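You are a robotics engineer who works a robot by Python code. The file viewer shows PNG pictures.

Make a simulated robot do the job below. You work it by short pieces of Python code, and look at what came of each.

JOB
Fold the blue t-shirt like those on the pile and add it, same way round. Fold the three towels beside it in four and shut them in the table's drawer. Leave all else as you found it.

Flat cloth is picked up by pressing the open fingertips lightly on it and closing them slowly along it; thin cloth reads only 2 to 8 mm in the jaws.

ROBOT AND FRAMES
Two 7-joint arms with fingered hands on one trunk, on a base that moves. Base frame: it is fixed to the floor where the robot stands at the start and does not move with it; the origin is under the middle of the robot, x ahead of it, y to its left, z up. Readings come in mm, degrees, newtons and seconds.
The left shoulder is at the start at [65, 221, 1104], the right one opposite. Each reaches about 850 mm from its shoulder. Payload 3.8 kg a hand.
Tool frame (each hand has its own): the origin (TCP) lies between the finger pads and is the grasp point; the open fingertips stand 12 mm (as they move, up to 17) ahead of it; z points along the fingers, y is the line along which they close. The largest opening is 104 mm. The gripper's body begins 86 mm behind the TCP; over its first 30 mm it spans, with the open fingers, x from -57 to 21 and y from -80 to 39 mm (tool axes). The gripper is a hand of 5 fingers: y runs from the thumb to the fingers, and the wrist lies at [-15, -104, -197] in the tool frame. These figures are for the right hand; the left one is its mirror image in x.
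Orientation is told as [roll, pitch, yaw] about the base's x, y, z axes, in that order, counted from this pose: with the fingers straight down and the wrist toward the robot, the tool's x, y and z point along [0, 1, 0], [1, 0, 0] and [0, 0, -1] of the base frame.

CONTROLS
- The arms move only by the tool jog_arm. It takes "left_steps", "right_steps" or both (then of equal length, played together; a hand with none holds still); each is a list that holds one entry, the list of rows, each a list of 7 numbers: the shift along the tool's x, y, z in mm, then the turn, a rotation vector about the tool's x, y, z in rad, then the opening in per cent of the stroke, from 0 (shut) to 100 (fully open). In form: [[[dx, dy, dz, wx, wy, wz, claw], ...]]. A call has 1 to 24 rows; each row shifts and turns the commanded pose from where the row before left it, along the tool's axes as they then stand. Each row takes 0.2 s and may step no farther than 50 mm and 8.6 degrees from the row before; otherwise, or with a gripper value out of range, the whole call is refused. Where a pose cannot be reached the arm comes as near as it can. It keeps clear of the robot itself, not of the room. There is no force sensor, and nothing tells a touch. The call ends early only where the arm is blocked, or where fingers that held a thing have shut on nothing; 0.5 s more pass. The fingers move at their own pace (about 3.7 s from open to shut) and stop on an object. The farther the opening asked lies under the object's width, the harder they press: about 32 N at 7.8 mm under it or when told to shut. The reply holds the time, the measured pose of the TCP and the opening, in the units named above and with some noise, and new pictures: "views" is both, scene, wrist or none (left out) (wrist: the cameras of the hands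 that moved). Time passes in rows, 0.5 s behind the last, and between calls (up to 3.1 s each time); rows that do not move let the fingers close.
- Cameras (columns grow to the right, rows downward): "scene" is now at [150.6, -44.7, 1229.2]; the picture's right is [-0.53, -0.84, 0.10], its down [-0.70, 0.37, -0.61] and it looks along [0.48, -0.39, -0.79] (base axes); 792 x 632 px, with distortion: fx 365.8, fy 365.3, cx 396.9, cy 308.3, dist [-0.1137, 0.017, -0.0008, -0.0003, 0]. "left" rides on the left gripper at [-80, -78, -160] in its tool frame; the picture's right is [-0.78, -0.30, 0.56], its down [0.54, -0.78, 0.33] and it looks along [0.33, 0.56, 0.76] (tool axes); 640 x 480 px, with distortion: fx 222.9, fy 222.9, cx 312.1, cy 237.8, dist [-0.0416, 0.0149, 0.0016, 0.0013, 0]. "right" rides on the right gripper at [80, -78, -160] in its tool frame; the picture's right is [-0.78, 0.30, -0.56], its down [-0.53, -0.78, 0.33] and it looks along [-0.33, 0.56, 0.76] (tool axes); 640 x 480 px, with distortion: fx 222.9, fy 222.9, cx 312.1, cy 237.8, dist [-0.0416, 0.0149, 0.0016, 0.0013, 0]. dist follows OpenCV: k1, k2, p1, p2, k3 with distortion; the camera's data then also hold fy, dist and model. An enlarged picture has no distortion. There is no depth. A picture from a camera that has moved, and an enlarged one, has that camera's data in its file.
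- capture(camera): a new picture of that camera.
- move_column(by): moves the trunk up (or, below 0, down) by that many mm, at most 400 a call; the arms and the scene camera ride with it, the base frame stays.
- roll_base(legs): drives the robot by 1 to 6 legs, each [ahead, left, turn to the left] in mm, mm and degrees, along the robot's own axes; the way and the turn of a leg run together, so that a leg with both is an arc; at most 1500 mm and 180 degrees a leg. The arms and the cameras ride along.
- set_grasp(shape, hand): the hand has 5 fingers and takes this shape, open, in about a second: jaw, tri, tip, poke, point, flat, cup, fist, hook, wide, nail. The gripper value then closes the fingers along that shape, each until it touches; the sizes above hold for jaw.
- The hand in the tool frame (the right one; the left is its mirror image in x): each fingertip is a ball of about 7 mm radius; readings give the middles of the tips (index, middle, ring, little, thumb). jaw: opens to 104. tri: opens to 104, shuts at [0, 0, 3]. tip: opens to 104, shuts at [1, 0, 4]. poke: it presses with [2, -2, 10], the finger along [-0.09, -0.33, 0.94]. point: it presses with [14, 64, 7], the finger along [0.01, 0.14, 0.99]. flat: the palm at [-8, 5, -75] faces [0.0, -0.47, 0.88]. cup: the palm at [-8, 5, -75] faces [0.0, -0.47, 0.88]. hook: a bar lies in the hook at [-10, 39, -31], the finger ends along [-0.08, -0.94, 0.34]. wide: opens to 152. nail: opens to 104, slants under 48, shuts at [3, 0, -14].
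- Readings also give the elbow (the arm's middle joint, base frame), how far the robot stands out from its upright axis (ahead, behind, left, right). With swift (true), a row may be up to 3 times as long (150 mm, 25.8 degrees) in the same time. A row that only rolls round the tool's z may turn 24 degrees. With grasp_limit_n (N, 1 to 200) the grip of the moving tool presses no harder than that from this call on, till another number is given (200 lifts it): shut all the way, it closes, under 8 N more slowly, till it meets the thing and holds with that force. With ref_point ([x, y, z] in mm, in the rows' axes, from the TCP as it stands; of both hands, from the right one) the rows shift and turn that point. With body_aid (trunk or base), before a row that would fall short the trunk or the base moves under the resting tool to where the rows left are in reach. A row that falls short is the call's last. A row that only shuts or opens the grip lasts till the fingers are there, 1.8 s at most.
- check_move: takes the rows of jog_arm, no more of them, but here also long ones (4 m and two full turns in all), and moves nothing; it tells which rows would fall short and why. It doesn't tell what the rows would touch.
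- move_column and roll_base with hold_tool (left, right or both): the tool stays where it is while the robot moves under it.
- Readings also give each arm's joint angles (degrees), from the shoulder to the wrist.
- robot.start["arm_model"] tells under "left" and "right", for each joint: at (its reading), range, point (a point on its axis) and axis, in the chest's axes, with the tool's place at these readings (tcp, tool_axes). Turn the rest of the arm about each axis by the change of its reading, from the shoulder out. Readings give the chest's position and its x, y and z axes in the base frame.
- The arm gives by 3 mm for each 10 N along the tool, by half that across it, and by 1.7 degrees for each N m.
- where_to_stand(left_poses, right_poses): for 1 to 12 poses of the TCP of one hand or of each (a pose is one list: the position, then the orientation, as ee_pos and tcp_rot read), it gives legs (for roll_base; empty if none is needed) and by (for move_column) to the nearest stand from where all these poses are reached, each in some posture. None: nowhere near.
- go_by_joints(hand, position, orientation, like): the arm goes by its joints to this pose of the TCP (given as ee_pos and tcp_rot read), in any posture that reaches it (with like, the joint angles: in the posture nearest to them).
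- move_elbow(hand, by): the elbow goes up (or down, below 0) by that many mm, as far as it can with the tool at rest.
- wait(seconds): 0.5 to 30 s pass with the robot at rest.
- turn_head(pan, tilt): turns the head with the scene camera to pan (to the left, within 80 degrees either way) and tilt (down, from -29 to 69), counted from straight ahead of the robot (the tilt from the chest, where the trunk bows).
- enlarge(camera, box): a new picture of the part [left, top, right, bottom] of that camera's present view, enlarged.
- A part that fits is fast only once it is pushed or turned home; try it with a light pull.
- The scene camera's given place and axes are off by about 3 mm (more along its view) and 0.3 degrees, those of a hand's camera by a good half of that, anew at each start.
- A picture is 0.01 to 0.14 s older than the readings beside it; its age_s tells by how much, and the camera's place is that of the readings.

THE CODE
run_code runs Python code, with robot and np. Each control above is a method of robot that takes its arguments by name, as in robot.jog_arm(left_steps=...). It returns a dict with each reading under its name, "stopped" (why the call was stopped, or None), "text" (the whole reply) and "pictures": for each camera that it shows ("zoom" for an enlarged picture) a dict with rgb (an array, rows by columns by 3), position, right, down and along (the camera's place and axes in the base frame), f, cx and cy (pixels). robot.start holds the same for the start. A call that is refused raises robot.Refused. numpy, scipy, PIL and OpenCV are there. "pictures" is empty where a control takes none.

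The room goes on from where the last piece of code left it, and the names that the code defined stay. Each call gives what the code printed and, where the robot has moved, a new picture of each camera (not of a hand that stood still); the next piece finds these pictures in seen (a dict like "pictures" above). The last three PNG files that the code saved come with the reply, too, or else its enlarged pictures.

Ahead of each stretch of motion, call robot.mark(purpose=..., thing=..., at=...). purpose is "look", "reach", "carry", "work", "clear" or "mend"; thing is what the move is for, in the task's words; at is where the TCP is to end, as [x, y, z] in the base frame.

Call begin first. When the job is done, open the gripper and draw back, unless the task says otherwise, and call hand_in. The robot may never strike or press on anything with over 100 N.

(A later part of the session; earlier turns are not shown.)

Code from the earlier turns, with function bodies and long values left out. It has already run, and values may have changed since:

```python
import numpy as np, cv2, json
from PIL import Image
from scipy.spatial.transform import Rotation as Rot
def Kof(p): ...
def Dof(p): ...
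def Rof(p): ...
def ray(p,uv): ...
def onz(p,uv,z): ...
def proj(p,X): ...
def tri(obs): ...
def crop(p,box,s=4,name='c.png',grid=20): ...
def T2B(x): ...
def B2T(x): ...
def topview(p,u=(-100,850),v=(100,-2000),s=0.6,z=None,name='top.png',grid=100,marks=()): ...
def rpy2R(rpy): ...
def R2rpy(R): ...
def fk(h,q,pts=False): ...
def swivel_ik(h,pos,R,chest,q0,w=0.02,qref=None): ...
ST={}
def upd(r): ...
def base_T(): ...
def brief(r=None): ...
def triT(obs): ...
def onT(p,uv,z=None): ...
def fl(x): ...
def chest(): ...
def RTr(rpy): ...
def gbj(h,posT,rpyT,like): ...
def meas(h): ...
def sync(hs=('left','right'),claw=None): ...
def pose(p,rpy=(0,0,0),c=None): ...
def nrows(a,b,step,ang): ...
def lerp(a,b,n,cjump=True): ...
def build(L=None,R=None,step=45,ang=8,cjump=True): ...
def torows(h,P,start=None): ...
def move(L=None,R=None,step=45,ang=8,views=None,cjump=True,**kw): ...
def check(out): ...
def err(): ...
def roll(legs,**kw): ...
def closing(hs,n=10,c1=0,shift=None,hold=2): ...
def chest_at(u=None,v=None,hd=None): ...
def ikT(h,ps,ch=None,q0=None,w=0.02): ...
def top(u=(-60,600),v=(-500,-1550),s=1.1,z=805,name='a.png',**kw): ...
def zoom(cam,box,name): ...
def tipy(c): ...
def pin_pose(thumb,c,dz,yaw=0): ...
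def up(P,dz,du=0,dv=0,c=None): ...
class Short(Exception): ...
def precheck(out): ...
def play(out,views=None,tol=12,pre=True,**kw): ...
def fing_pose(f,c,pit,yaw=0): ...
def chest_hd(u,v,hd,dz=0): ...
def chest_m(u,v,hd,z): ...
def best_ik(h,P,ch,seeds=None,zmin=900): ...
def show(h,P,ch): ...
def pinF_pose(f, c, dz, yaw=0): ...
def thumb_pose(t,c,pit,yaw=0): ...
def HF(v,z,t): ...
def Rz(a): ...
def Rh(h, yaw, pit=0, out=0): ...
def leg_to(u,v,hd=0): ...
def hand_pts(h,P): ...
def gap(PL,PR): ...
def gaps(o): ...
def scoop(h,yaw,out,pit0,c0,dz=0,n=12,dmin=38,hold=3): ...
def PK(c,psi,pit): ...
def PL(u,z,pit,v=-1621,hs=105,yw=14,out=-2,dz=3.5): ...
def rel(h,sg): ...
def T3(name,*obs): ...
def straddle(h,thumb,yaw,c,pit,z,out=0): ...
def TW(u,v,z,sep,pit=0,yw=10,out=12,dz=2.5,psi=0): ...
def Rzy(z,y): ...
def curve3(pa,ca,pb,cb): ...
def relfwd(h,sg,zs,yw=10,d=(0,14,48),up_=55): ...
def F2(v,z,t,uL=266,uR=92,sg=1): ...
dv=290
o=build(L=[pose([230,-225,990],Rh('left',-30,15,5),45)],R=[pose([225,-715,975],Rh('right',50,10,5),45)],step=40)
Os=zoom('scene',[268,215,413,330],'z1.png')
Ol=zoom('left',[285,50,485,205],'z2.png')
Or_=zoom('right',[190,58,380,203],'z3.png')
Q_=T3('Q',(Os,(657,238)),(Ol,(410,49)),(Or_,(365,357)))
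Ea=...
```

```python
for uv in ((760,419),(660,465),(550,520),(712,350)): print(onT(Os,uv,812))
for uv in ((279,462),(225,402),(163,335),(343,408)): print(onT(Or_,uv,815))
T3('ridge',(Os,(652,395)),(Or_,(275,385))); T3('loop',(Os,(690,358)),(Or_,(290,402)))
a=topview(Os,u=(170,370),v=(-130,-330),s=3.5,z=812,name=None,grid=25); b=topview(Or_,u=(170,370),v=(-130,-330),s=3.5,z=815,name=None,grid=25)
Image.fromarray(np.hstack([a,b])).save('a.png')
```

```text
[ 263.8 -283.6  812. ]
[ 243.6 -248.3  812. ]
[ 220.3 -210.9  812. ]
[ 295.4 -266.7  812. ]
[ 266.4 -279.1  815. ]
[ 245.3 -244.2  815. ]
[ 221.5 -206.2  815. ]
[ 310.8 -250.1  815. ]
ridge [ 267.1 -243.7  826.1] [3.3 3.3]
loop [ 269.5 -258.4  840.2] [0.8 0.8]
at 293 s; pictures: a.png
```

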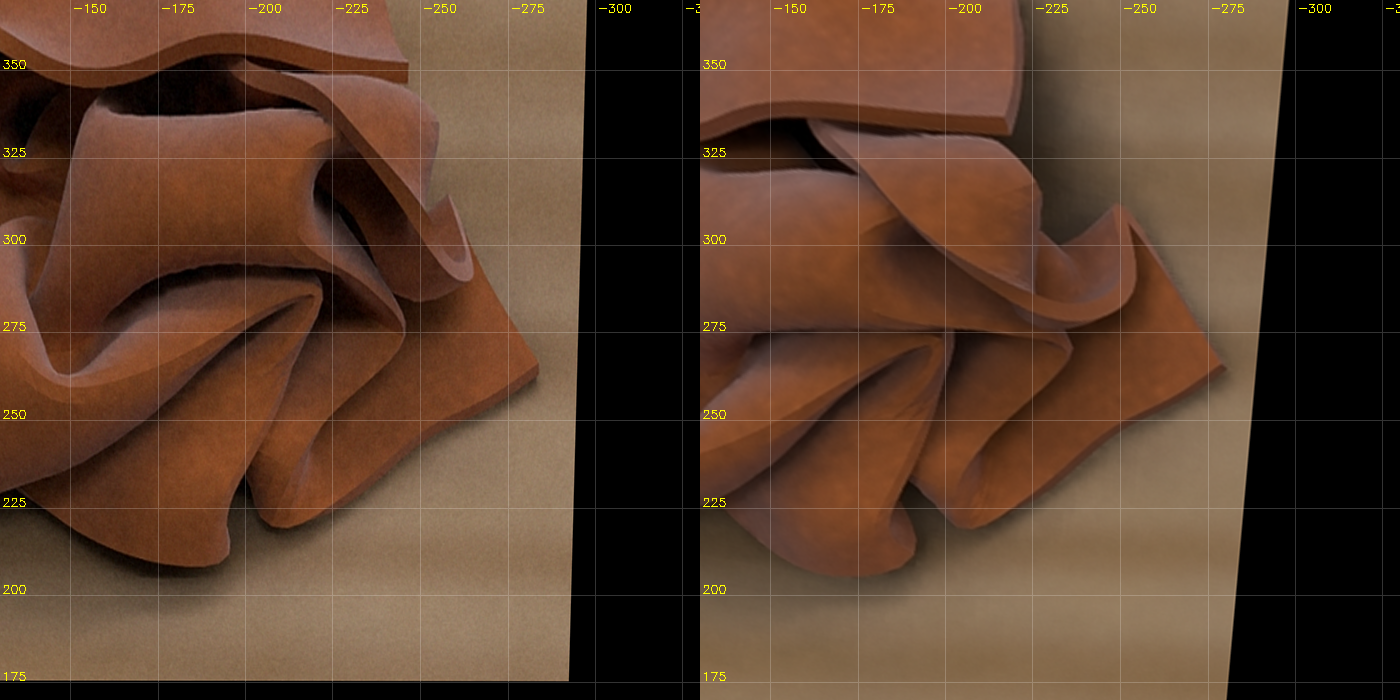

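```python
Rq=Rot.from_euler('y',8,degrees=True).as_matrix()@Rh('right',-90,55,0); print(Rq)
cq=40; fq=np.array([327,-217,837.])
gq=(fq-Rq@[0,tipy(cq),4],Rq,cq); pre=up(gq,6,0,-62)
show('right',pre,chest_at()); show('right',gq,chest_at())
robot.mark(purpose="reach",thing="orange towel",at=fl(T2B(gq[0])))
o=build(R=[pose([290,-360,935],Rh('right',-25,30,0),cq),pre],step=30); print(len(o['right']),min(gaps(o)))
r=play(o); err()
```

```text
[[ 1.  -0.1 -0.1]
 [ 0.  -0.6  0.8]
 [-0.1 -0.8 -0.6]]
   right [ 331. -266.  868.] [ -14.   54. -101.] margin 26 q [ 67.   3. -58.  31.  71. -83. 112.] elb [  38. -474. 1128.]
   right [ 331. -204.  862.] [ -14.   54. -101.] margin -14 q [ 73. -11. -68.  11.  81. -76. 109.] elb [  35. -401. 1157.]
19 290
  left meas-cmd [ 0.2 -1.   0.5] deg [ 0.1 -0.  -0. ] open 46.6 tips [[-5.7, 29.8, 4.7], [10.9, 31.3, 4.5], [28.0, 31.4, 0.5], [42.7, 33.1, -11.3], [-0.3, -31.9, 2.5]]
  right meas-cmd [-0.  -0.8  0.1] deg [ 0.1 -0.1 -0.3] open 42.2 tips [[6.5, 28.2, 3.9], [-10.8, 27.9, 4.6], [-28.3, 29.0, -0.2], [-42.6, 31.5, -11.8], [-0.2, -27.9, 2.5]]
at 297 s; pictures: scene, right
```

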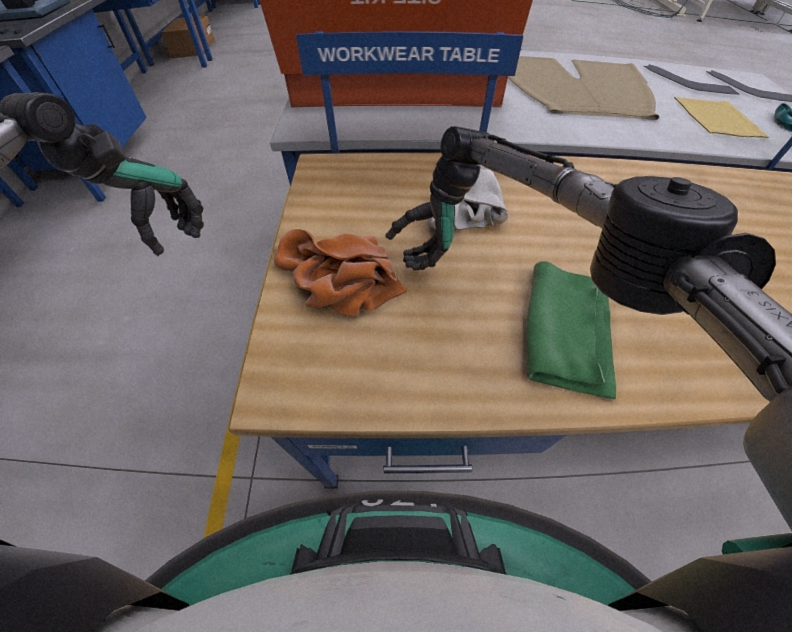

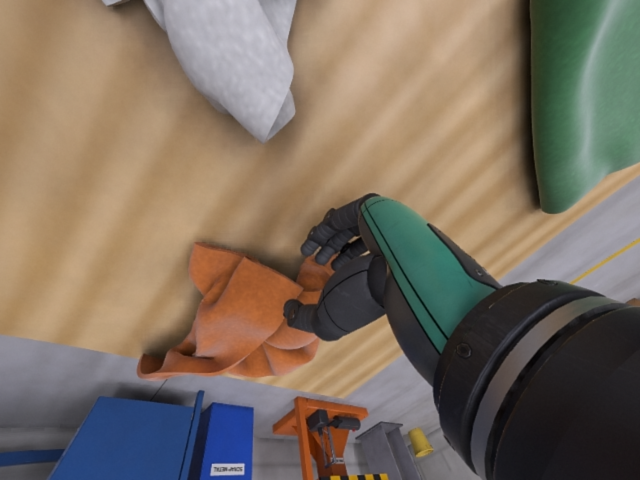

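```python
import inspect
print(brief() if callable(brief) else brief)
```

```text
t 297.2 stopped None base(T) [-254.9 -263.8   -0.3] chest z 1243.8
  left T [228.2  69.4 989.7] rpyT [ -4.9  15.1 -30. ] open 46.6 q [ 64.  70. -60.  95.  87. -72.  -6.] elb [-113.  221. 1193.]
  right T [ 330.5 -267.   868.2] rpyT [ -13.7   54.3 -101.5] open 42.2 q [ 77.   6. -93.  32. 105. -74. 113.] elb [  48. -486. 1159.]
None
at 297 s; pictures: none, as the robot has not moved
```

```python
ps=robot.capture(camera='scene')['pictures']['scene']; Image.fromarray(ps['rgb']).save('s.png')
pr=robot.capture(camera='right')['pictures']['right']; Image.fromarray(pr['rgb']).resize((1280,960),Image.LANCZOS).save('r.png')
pl=robot.capture(camera='left')['pictures']['left']; Image.fromarray(pl['rgb']).resize((1280,960),Image.LANCZOS).save('l.png')
print(pre,gq)
```

```text
(array([ 330.5, -266.2,  868.1]), array([[ 1. , -0.1, -0.1],
       [ 0. , -0.6,  0.8],
       [-0.1, -0.8, -0.6]]), 40) (array([ 330.5, -204.2,  862.1]), array([[ 1. , -0.1, -0.1],
       [ 0. , -0.6,  0.8],
       [-0.1, -0.8, -0.6]]), 40)
at 297 s; pictures: s.png, r.png, l.png
```

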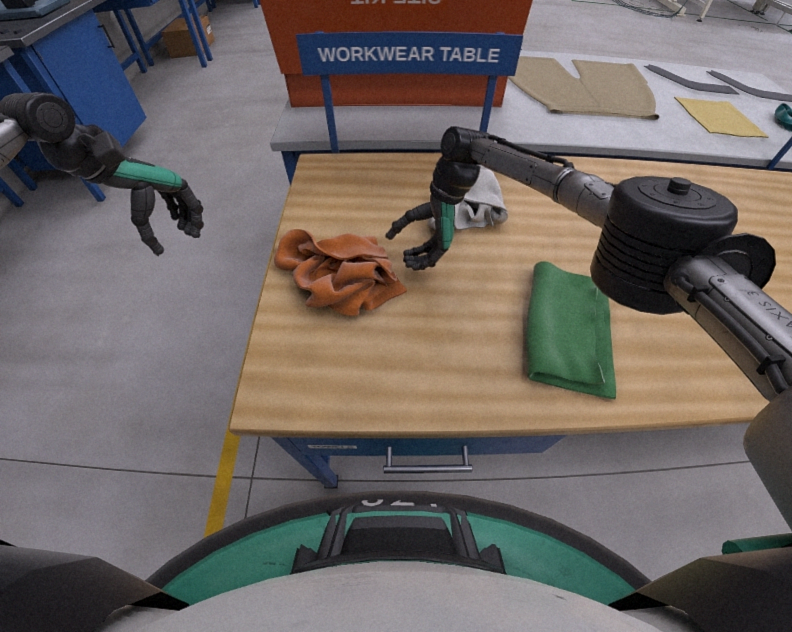

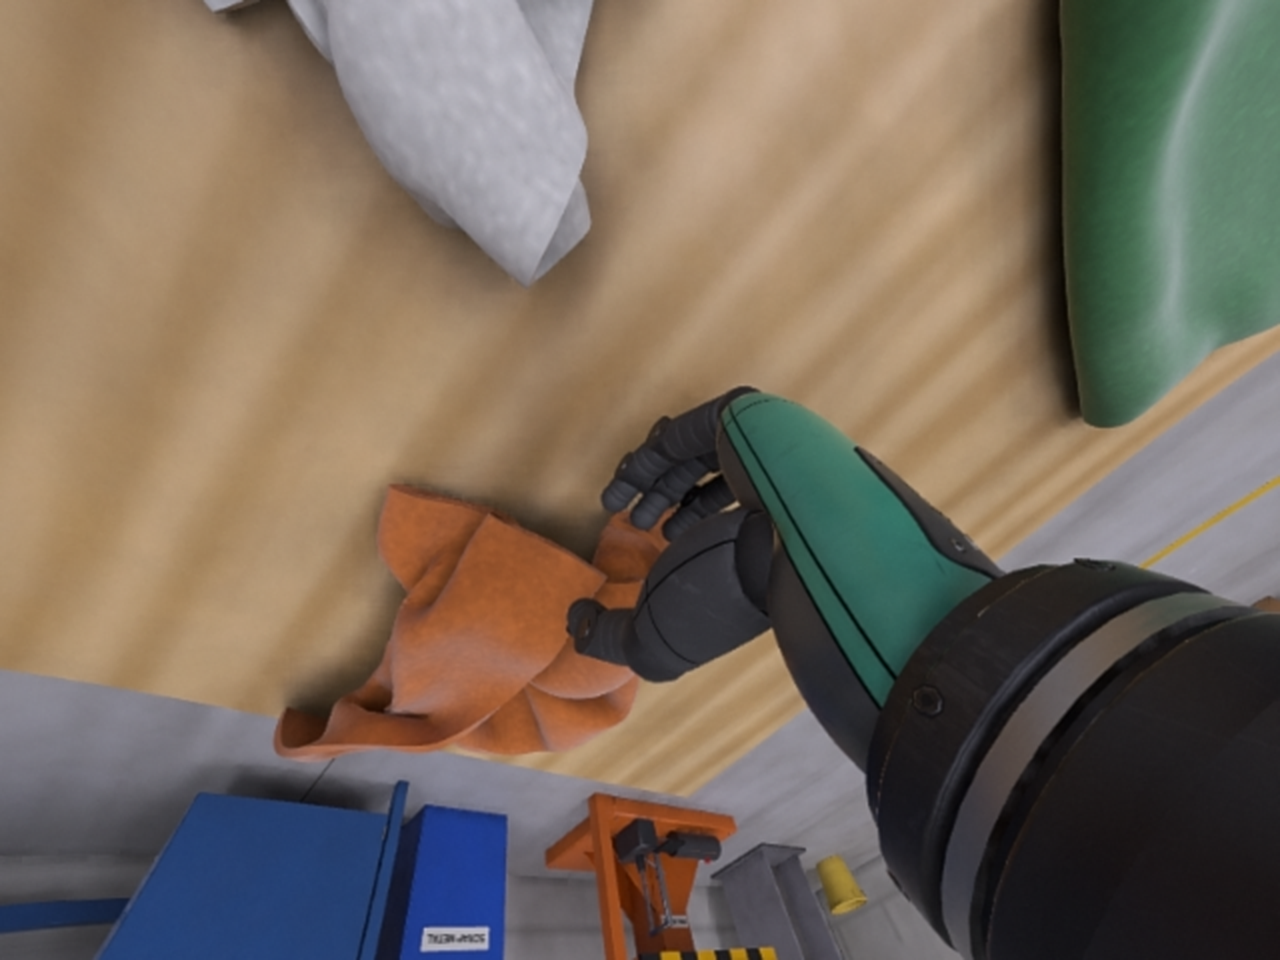

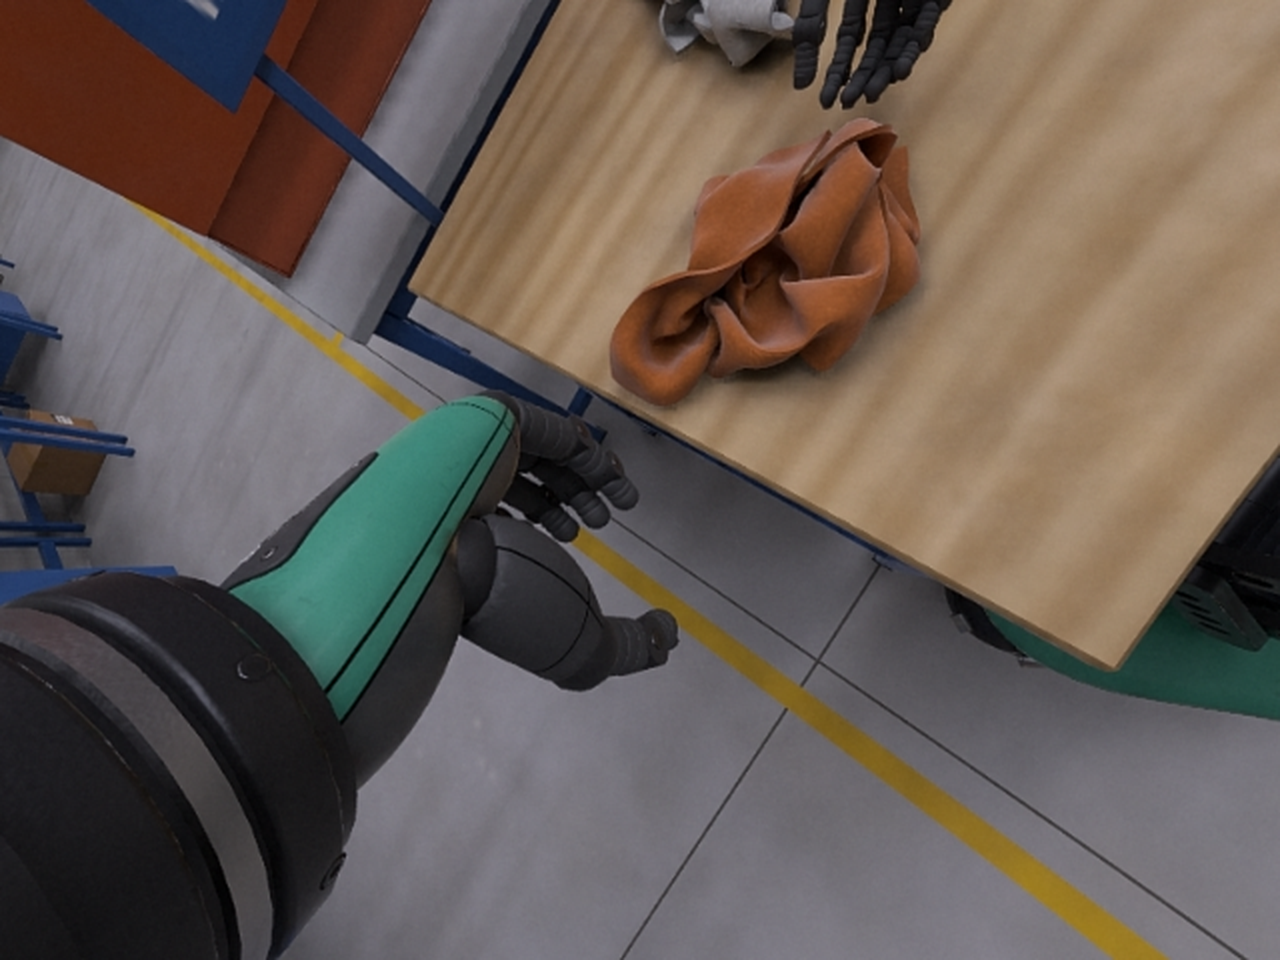

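```python
for dv in (0,45,65,90):
    print(dv); show('right',gq,chest_at(v=-263.8+dv))
z1=zoom('right',[170,200,370,350],'z1.png')
z2=zoom('left',[370,10,490,130],'z2.png')
z3=zoom('scene',[330,195,460,300],'z3.png')
```

```text
0
   right [ 331. -204.  862.] [ -14.   54. -101.] margin -15 q [ 73. -11. -68.  11.  81. -76. 109.] elb [  35. -401. 1157.]
45
   right [ 331. -204.  862.] [ -14.   54. -101.] margin 22 q [ 70.  -1. -65.  24.  78. -80. 111.] elb [  40. -408. 1140.]
65
   right [ 331. -204.  862.] [ -14.   54. -101.] margin 26 q [ 68.   3. -59.  30.  72. -82. 111.] elb [  38. -408. 1129.]
90
   right [ 331. -204.  862.] [ -14.   54. -101.] margin 30 q [ 67.   7. -61.  34.  75. -82. 111.] elb [  36. -406. 1126.]
at 297 s; pictures: z1.png, z2.png, z3.png
```

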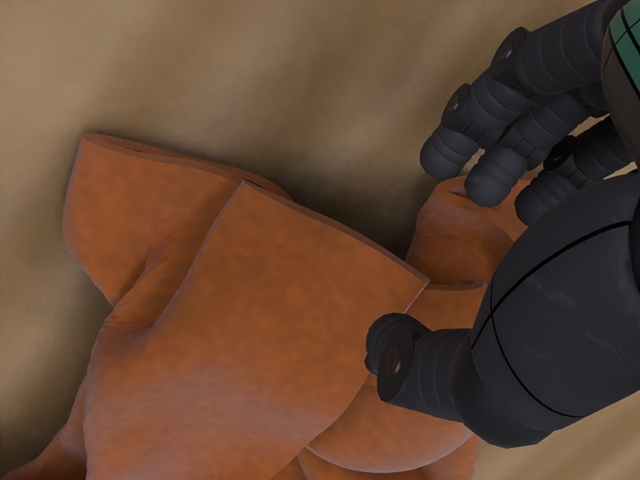

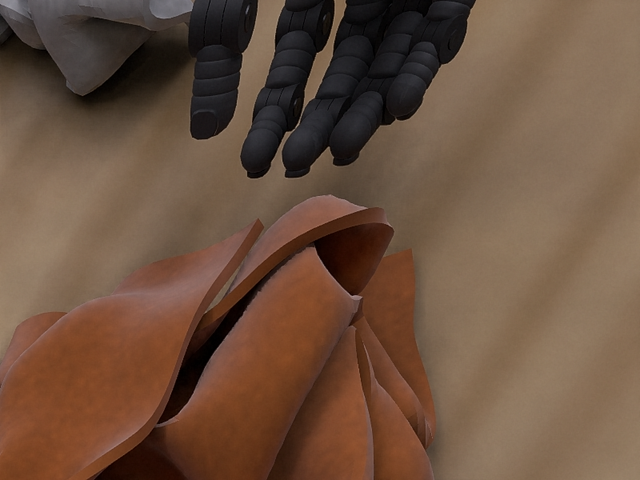

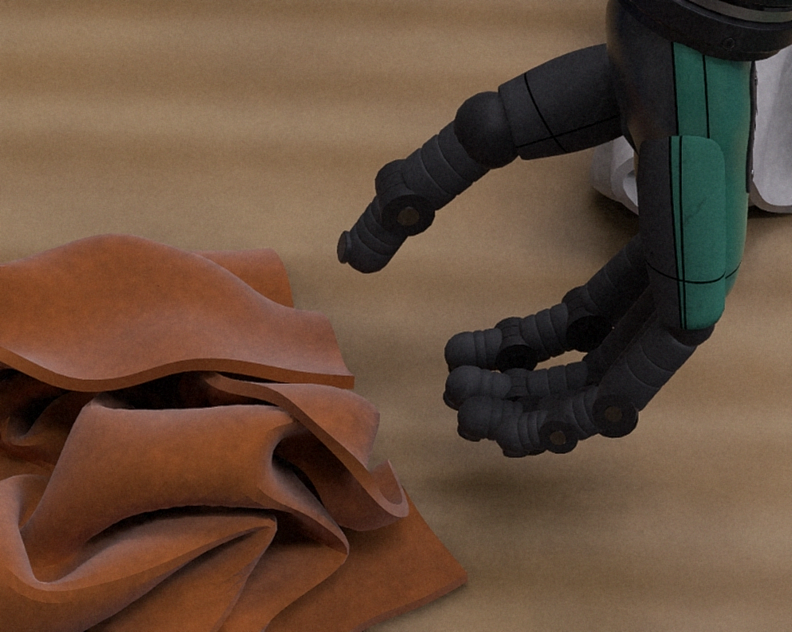

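```python
robot.mark(purpose='reach',thing='orange towel',at=fl(T2B(gq[0])))
r=roll([leg_to(-255,-195,0)],hold_tool='right'); print(r['stopped']); brief()
mid=(gq[0]+[2,-28,-2],gq[1],40)
move(R=[mid],step=25); brief(); err()
z1=zoom('right',[170,200,370,350],'z1.png')
z3=zoom('scene',[370,195,500,300],'z3.png')
z2=zoom('left',[330,0,490,120],'z2.png')
```

```text
None
t 299.1 stopped None base(T) [-259.5 -198.6    0.2] chest z 1242.7
  left T [226.  142.7 989.4] rpyT [ -5.   15.  -29.7] open 46.6 q [ 64.  70. -60.  95.  88. -72.  -6.] elb [-116.  292. 1193.]
  right T [ 331.3 -265.7  868.8] rpyT [ -13.3   54.2 -100.7] open 42.2 q [ 78.  17. -95.  40. 108. -74. 110.] elb [  46. -472. 1164.]
t 300.0 stopped None base(T) [-259.5 -198.7    0.2] chest z 1243.0
  left T [226.1 141.4 989.7] rpyT [ -4.9  15.1 -29.7] open 46.6 q [ 64.  70. -60.  95.  88. -72.  -6.] elb [-116.  292. 1193.]
  right T [ 332.1 -233.4  859.6] rpyT [ -13.6   54.3 -100.9] open 42.2 q [ 77.  11. -94.  35. 107. -73. 110.] elb [  48. -441. 1157.]
  left meas-cmd [ 0.1 -1.3  0.3] deg [ 0.1  0.  -0. ] open 46.6 tips [[-5.7, 29.8, 4.7], [10.9, 31.3, 4.5], [28.0, 31.4, 0.5], [42.7, 33.1, -11.3], [-0.3, -31.9, 2.5]]
  right meas-cmd [-0.4 -1.3 -0.5] deg [ 0.1 -0.1  0.2] open 42.2 tips [[6.5, 28.2, 3.9], [-10.8, 27.9, 4.6], [-28.3, 29.0, -0.2], [-42.6, 31.5, -11.8], [-0.2, -27.9, 2.5]]
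at 300 s; pictures: scene, right, left, z1.png, z3.png, z2.png
```

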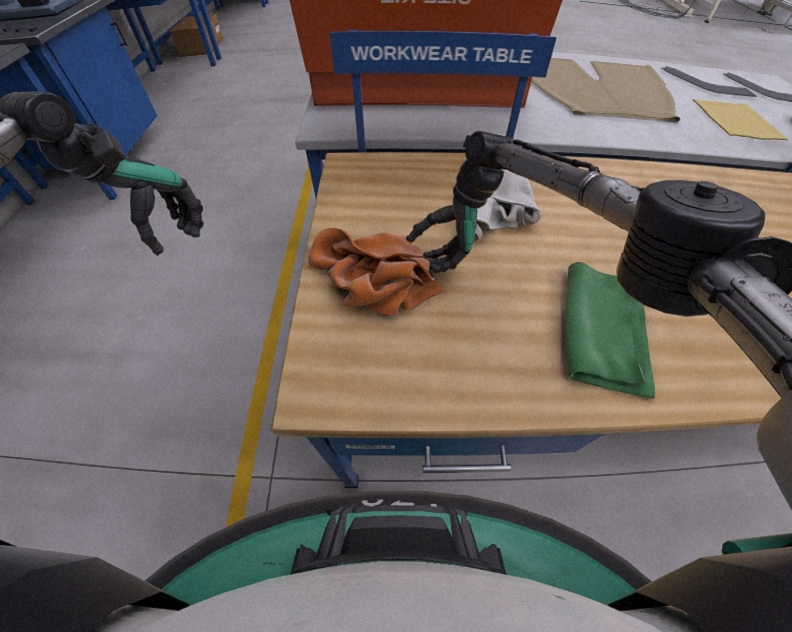

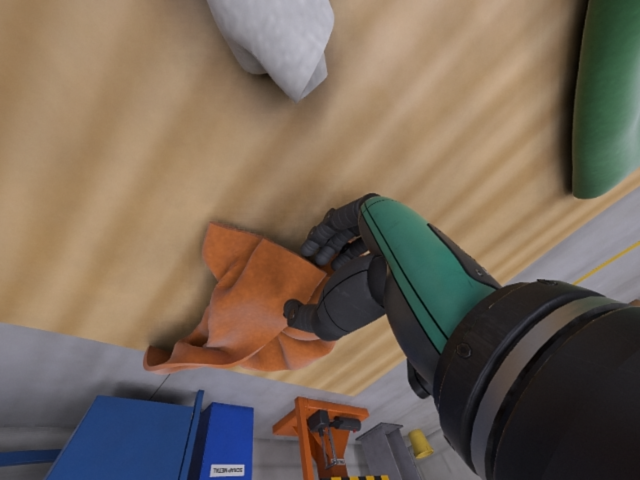

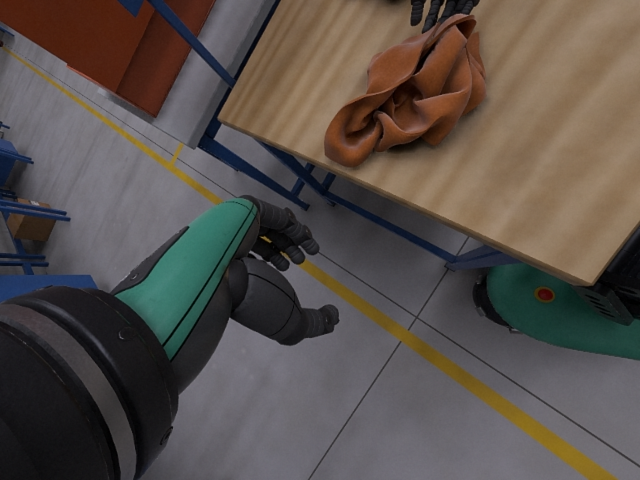

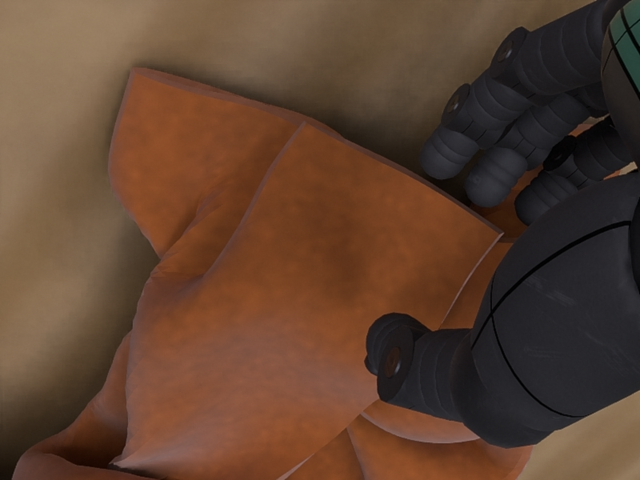

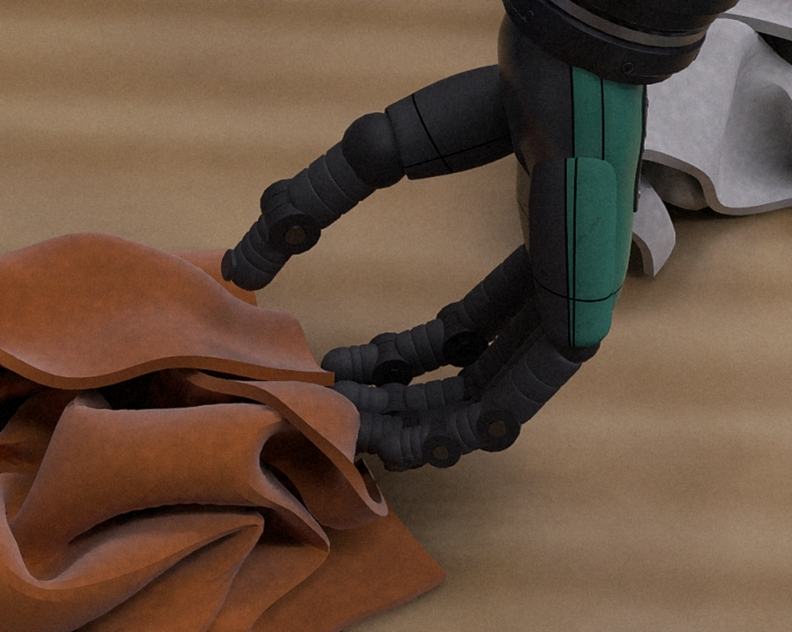

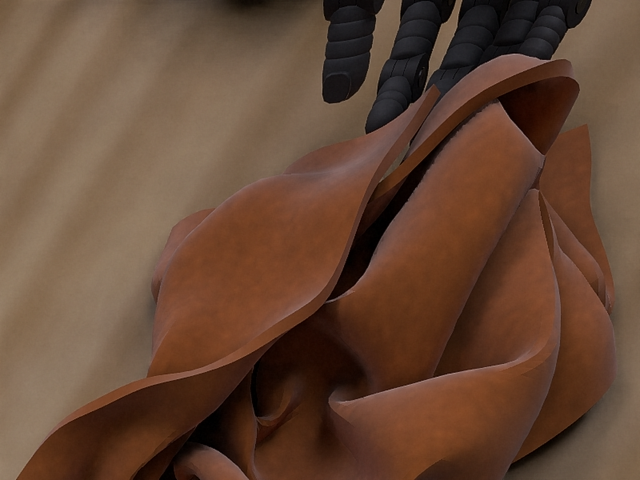

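```python
g2=(np.array([332.,-201.,860.]),gq[1],40)
move(R=[g2],step=16); err()
z1=zoom('right',[170,200,370,350],'z1.png')
z3=zoom('scene',[355,195,485,300],'z3.png')
z2=zoom('left',[350,0,510,120],'z2.png')
```

```text
left meas-cmd [ 0.1 -1.7  0.5] deg [ 0.1  0.  -0. ] open 46.6 tips [[-5.7, 29.8, 4.7], [10.9, 31.3, 4.5], [28.0, 31.4, 0.5], [42.7, 33.1, -11.3], [-0.3, -31.9, 2.5]]
  right meas-cmd [-0.3 -1.7  0. ] deg [ 0.1 -0.2  0.1] open 42.2 tips [[6.5, 28.2, 3.9], [-10.8, 27.9, 4.6], [-28.3, 29.0, -0.2], [-42.6, 31.5, -11.8], [-0.2, -27.9, 2.5]]
at 301 s; pictures: scene, right, z1.png, z3.png, z2.png
```

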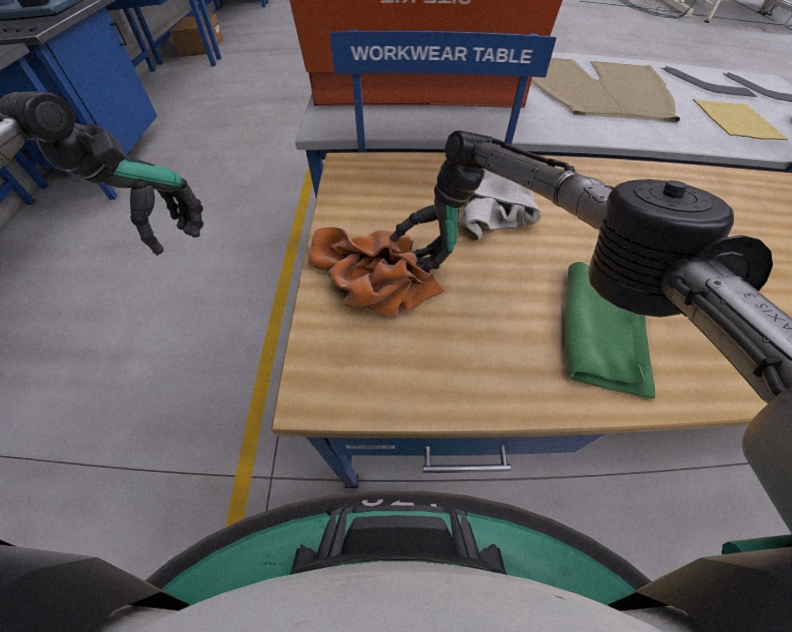

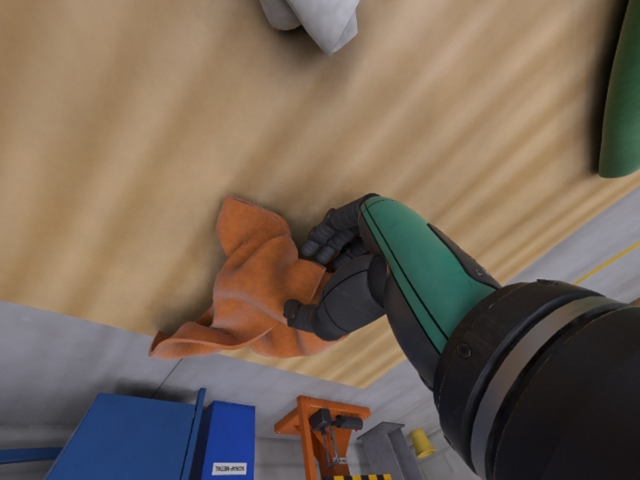

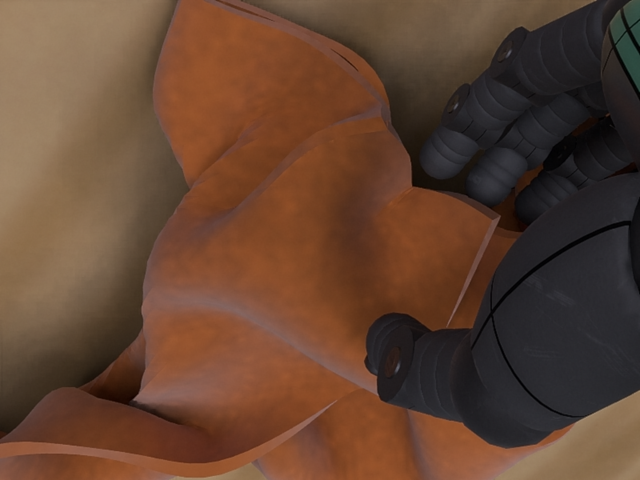

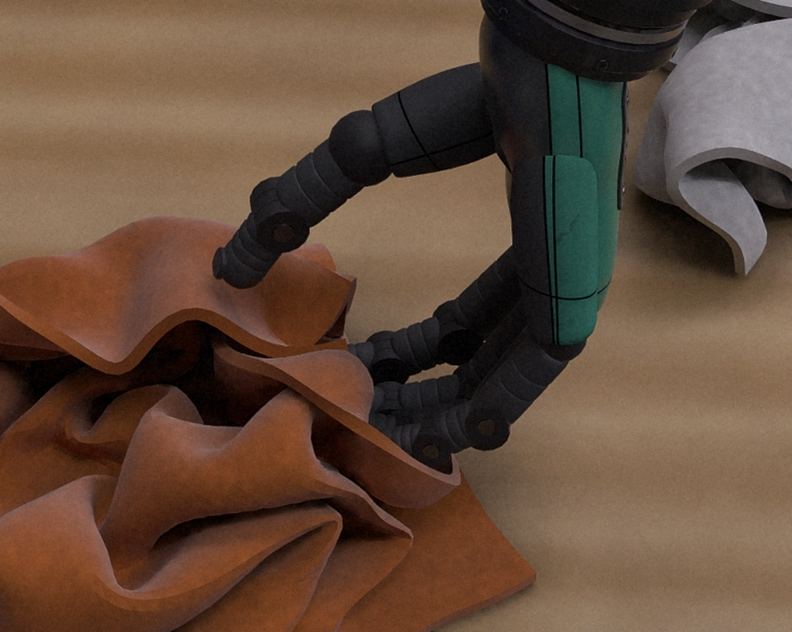

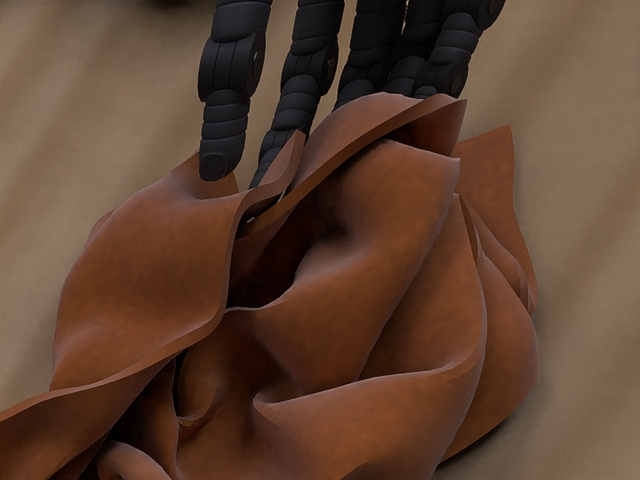

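```python
zr=zoom('right',[270,215,350,295],'z1.png')
zs=zoom('scene',[385,225,445,285],'z3.png')
zl=zoom('left',[395,5,455,65],'z2.png')
print(zr['rgb'].shape,zs['rgb'].shape,zl['rgb'].shape)
p,R=meas('right')
for t in ST['right_fingertips'] if 'right_fingertips' in ST else []: print((p+R@t).round())
print([k for k in ST.keys()])
```

```text
(480, 640, 3) (632, 792, 3) (480, 640, 3)
[ 335. -216.  834.]
[ 318. -215.  836.]
[ 300. -220.  840.]
[ 287. -231.  847.]
[ 334. -185.  881.]
['stopped', 't', 'left_ee_pos', 'left_tcp_rot', 'left_opening', 'left_shape', 'left_fingertips', 'left_joint angles', 'left_elbow', 'right_ee_pos', 'right_tcp_rot', 'right_opening', 'right_shape', 'right_fingertips', 'right_joint angles', 'right_elbow', 'trunk travel left (down, up)', 'robot x, y, heading', 'stands out', 'chest position', 'chest axes', 'head pan, tilt', 'arm_model', "left joints allow a turn about the tool's z of", "right joints allow a turn about the tool's z of", 'right hand out of reach, approached as far as the arm can', 'last', 'stopped in row 6 (right hand)', 'stopped in row 14 (left hand)', 'cut short', 'stopped in row 20 (left hand)']
at 301 s; pictures: z1.png, z3.png, z2.png
```

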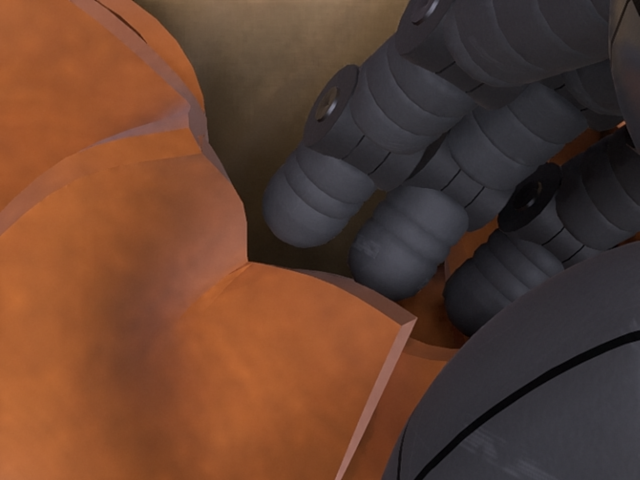

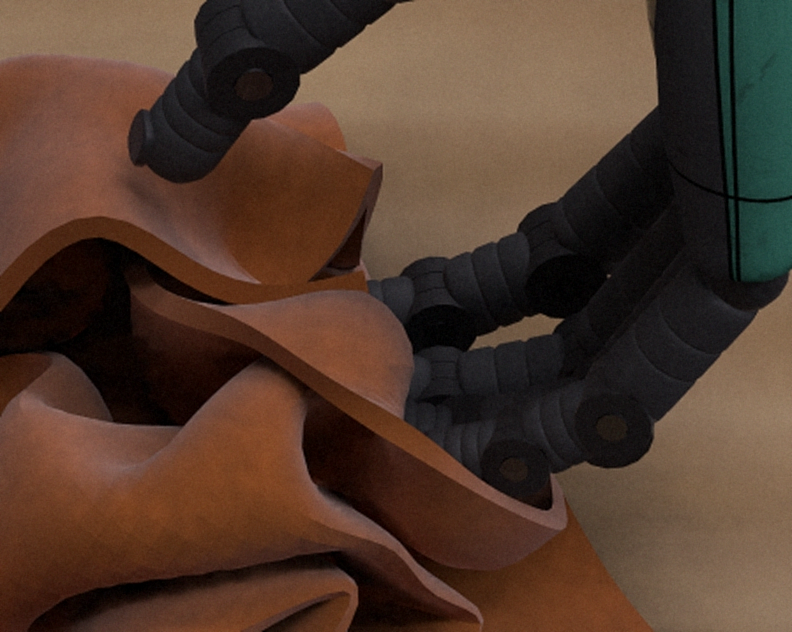

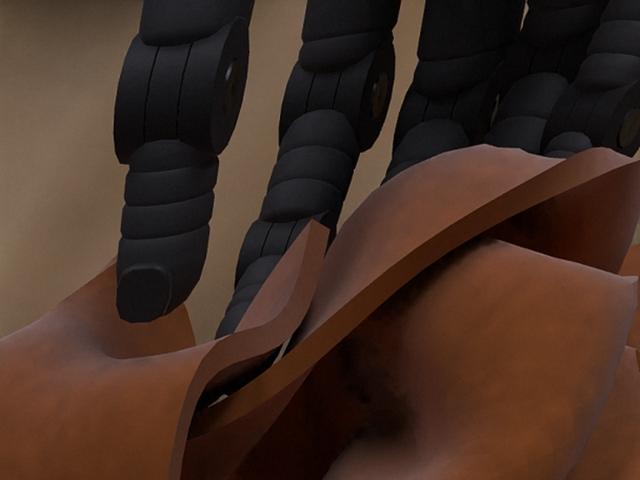

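```python
Q=T3('Q',(zr,(406,323)),(zs,(362,273)),(zl,(311,219)))
Q=T3('Q',(zr,(406,323)),(zl,(311,219)))
K=T3('kink',(zr,(247,261)),(zs,(312,279)))
K2=T3('far',(zr,(192,128)),(zs,(378,165)))
K3=T3('far',(zr,(201,153)),(zs,(370,170)))
for nm,z,uv in (('idx',zr,(300,208)),('mid',zr,(388,262))):
    print(nm,onT(z,uv,835).round())
print(onT(zr,(247,261),845).round(),onT(zr,(247,261),855).round())
```

```text
Q [ 323.9 -221.5  861.7] [3.7 2.3 4.1]
Q [ 325.3 -222.3  863.3] [3.6 3.6]
kink [ 341.1 -209.4  841.1] [3.3 3.3]
far [ 364.6 -223.8  846.3] [1.4 1.4]
far [ 361.8 -222.1  847.8] [1.5 1.5]
idx [ 337. -215.  835.]
mid [ 319. -215.  835.]
[ 344. -208.  845.] [ 349. -213.  855.]
at 301 s; pictures: none, as the robot has not moved
```

```python
def RQ(pit,roll_=5): return Rot.from_euler('y',roll_,degrees=True).as_matrix()@Rh('right',-90,pit)
def idxp(f,c,R): return (np.array(f,float)-R@[6.5,tipy(c)-1,4],R,c)
W=[idxp([337,-220,826],52,RQ(61)),idxp([339,-212,824],62,RQ(67)),idxp([340,-188,825],62,RQ(68))]
for P in W: show('right',P,chest_at()); print((P[0]+P[1]@[0,-tipy(P[2]),2.5]).round(),(P[0]+P[1]@[-28,tipy(P[2]),0]).round())
robot.mark(purpose='reach',thing='orange towel',at=fl(T2B(W[-1][0])))
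o=build(R=W,step=9,ang=3,cjump=False); print(len(o['right']))
play(o); err()
z1=zoom('right',[170,180,370,330],'z1.png')
z3=zoom('scene',[355,195,485,300],'z3.png')
z2=zoom('left',[350,0,510,120],'z2.png')
```

```text
right [ 333. -207.  858.] [-10.  61. -99.] margin 32 q [ 63.   9. -58.  38.  76. -77. 110.] elb [  30. -436. 1110.]
[ 336. -189.  886.] [ 303. -224.  830.]
   right [ 336. -201.  861.] [ -13.   66. -102.] margin 33 q [ 64.  10. -61.  36.  85. -74. 106.] elb [  31. -438. 1112.]
[ 339. -183.  897.] [ 305. -216.  828.]
   right [ 337. -177.  863.] [ -13.   67. -102.] margin 29 q [ 64.   6. -59.  32.  84. -74. 106.] elb [  33. -419. 1114.]
[ 340. -160.  898.] [ 306. -192.  829.]
9
  left meas-cmd [ 0.1 -1.3  0.3] deg [ 0.1  0.  -0. ] open 46.6 tips [[-5.7, 29.8, 4.7], [10.9, 31.3, 4.5], [28.0, 31.4, 0.5], [42.7, 33.1, -11.3], [-0.3, -31.9, 2.5]]
  right meas-cmd [-0.5 -1.3  0.6] deg [0.1 0.2 0.3] open 63.2 tips [[5.5, 39.0, 4.7], [-11.2, 40.5, 3.6], [-28.7, 40.3, -0.5], [-42.7, 41.6, -12.2], [-0.3, -40.4, 3.0]]
at 303 s; pictures: scene, right, z1.png, z3.png, z2.png
```

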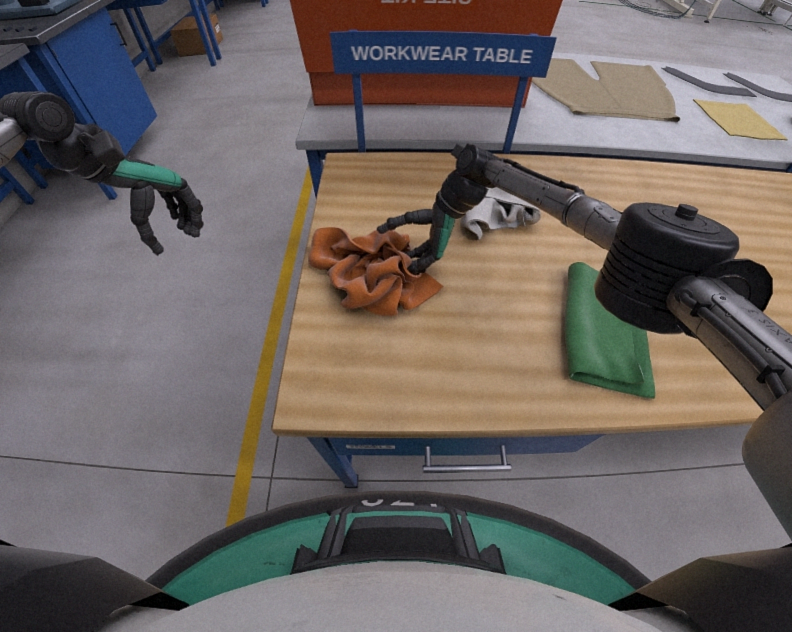

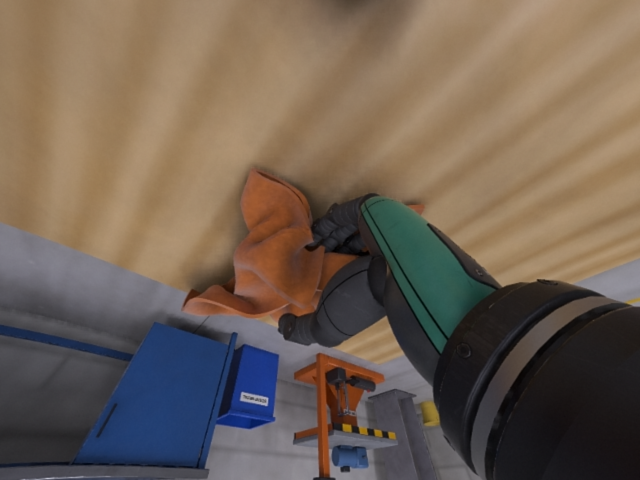

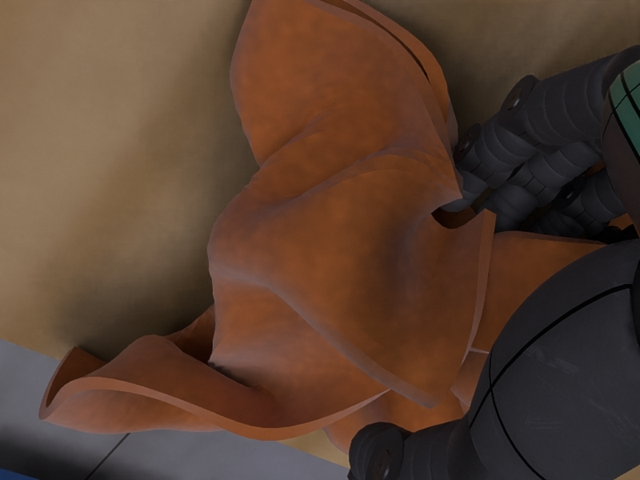

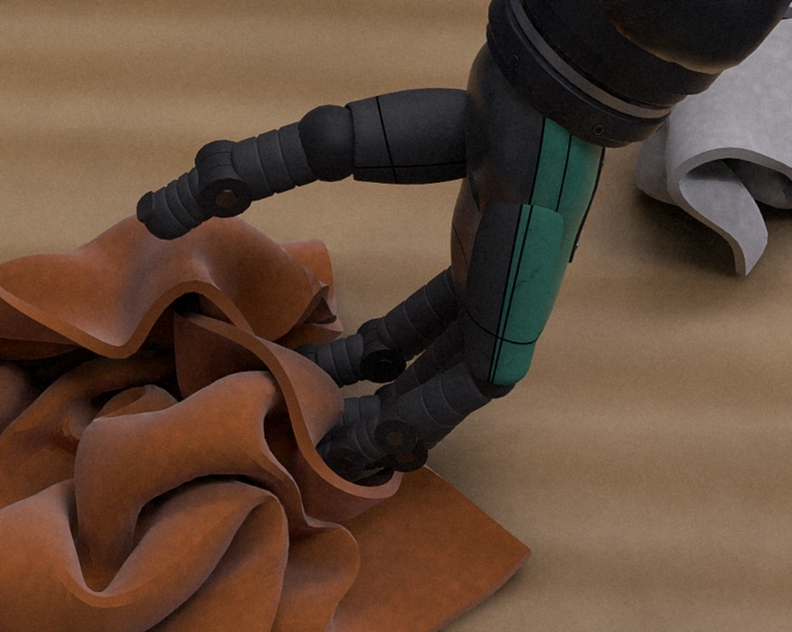

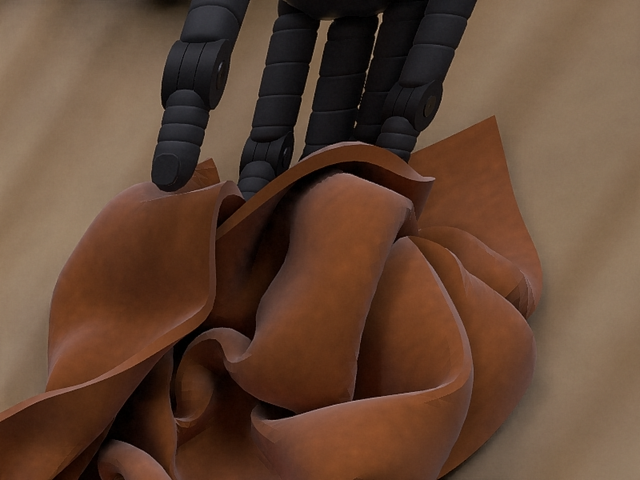

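```python
Q=T3('Q',(z1,(489,211)),(z2,(228,182)))
H=T3('hump a',(z1,(432,400)),(z2,(218,205)),(z3,(190,282)))
K=T3('kink',(z1,(433,212)),(z3,(283,343)))
p,R=meas('right')
for t in ST['right_fingertips']: print((p+R@t).round())
zr=zoom('right',[270,205,370,305],'z1.png')
zs=zoom('scene',[372,220,432,280],'z3.png')
zl=zoom('left',[385,15,445,75],'z2.png')
```

```text
Q [ 343.7 -210.   853.7] [1.4 1.4]
hump a [ 327.5 -170.8  882.5] [4.4 3.4 1.4]
kink [ 346.6 -195.8  838.5] [6.2 6.2]
[ 338. -189.  825.]
[ 322. -190.  826.]
[ 304. -194.  829.]
[ 291. -206.  833.]
[ 339. -161.  900.]
at 303 s; pictures: z1.png, z3.png, z2.png
```

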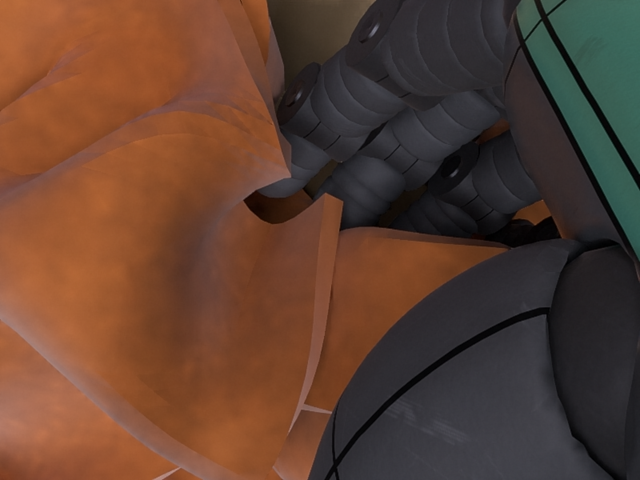

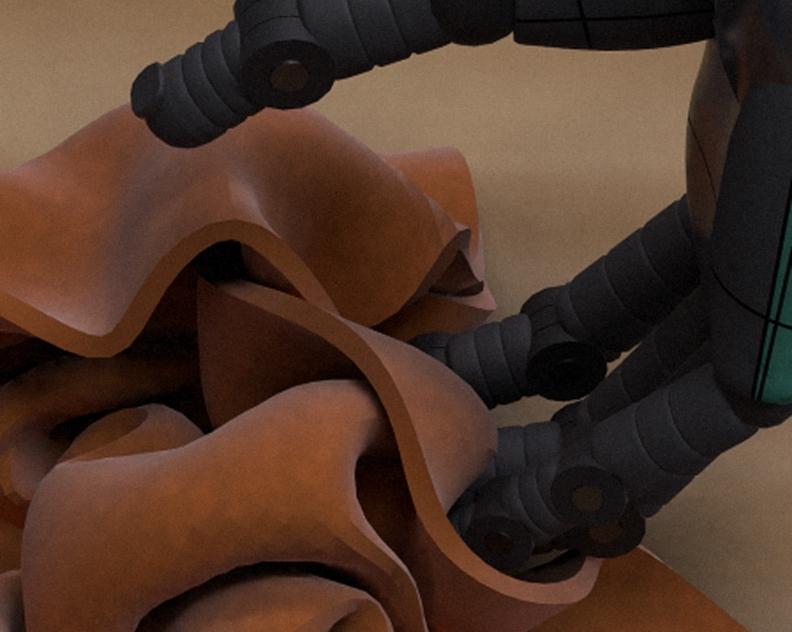

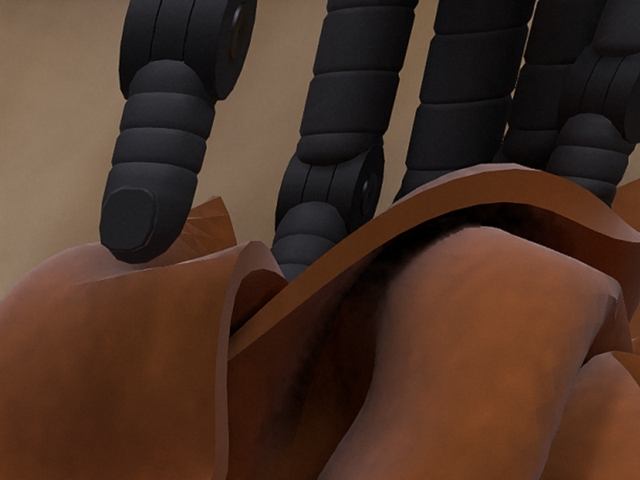

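```python
o=closing(['right'],n=12,shift={'right':[7,1,-2]},hold=3)
play(o,grasp_limit_n=15); err()
zr=zoom('right',[240,195,380,335],'z1.png')
zs=zoom('scene',[355,205,455,295],'z3.png')
zl=zoom('left',[375,5,465,85],'z2.png')
```

```text
left meas-cmd [ 0.1 -1.3  0.3] deg [ 0.1  0.  -0. ] open 46.6 tips [[-5.7, 29.8, 4.7], [10.9, 31.3, 4.5], [28.0, 31.4, 0.5], [42.7, 33.1, -11.3], [-0.3, -31.9, 2.5]]
  right meas-cmd [-0.6 -2.   0. ] deg [0.1 0.2 0.2] open 10.2 tips [[6.7, 12.3, 3.1], [-10.7, 11.3, 2.6], [-27.4, 10.1, 1.1], [-43.1, 10.0, -11.7], [0.9, -4.6, 0.7]]
at 308 s; pictures: scene, right, z1.png, z3.png, z2.png
```

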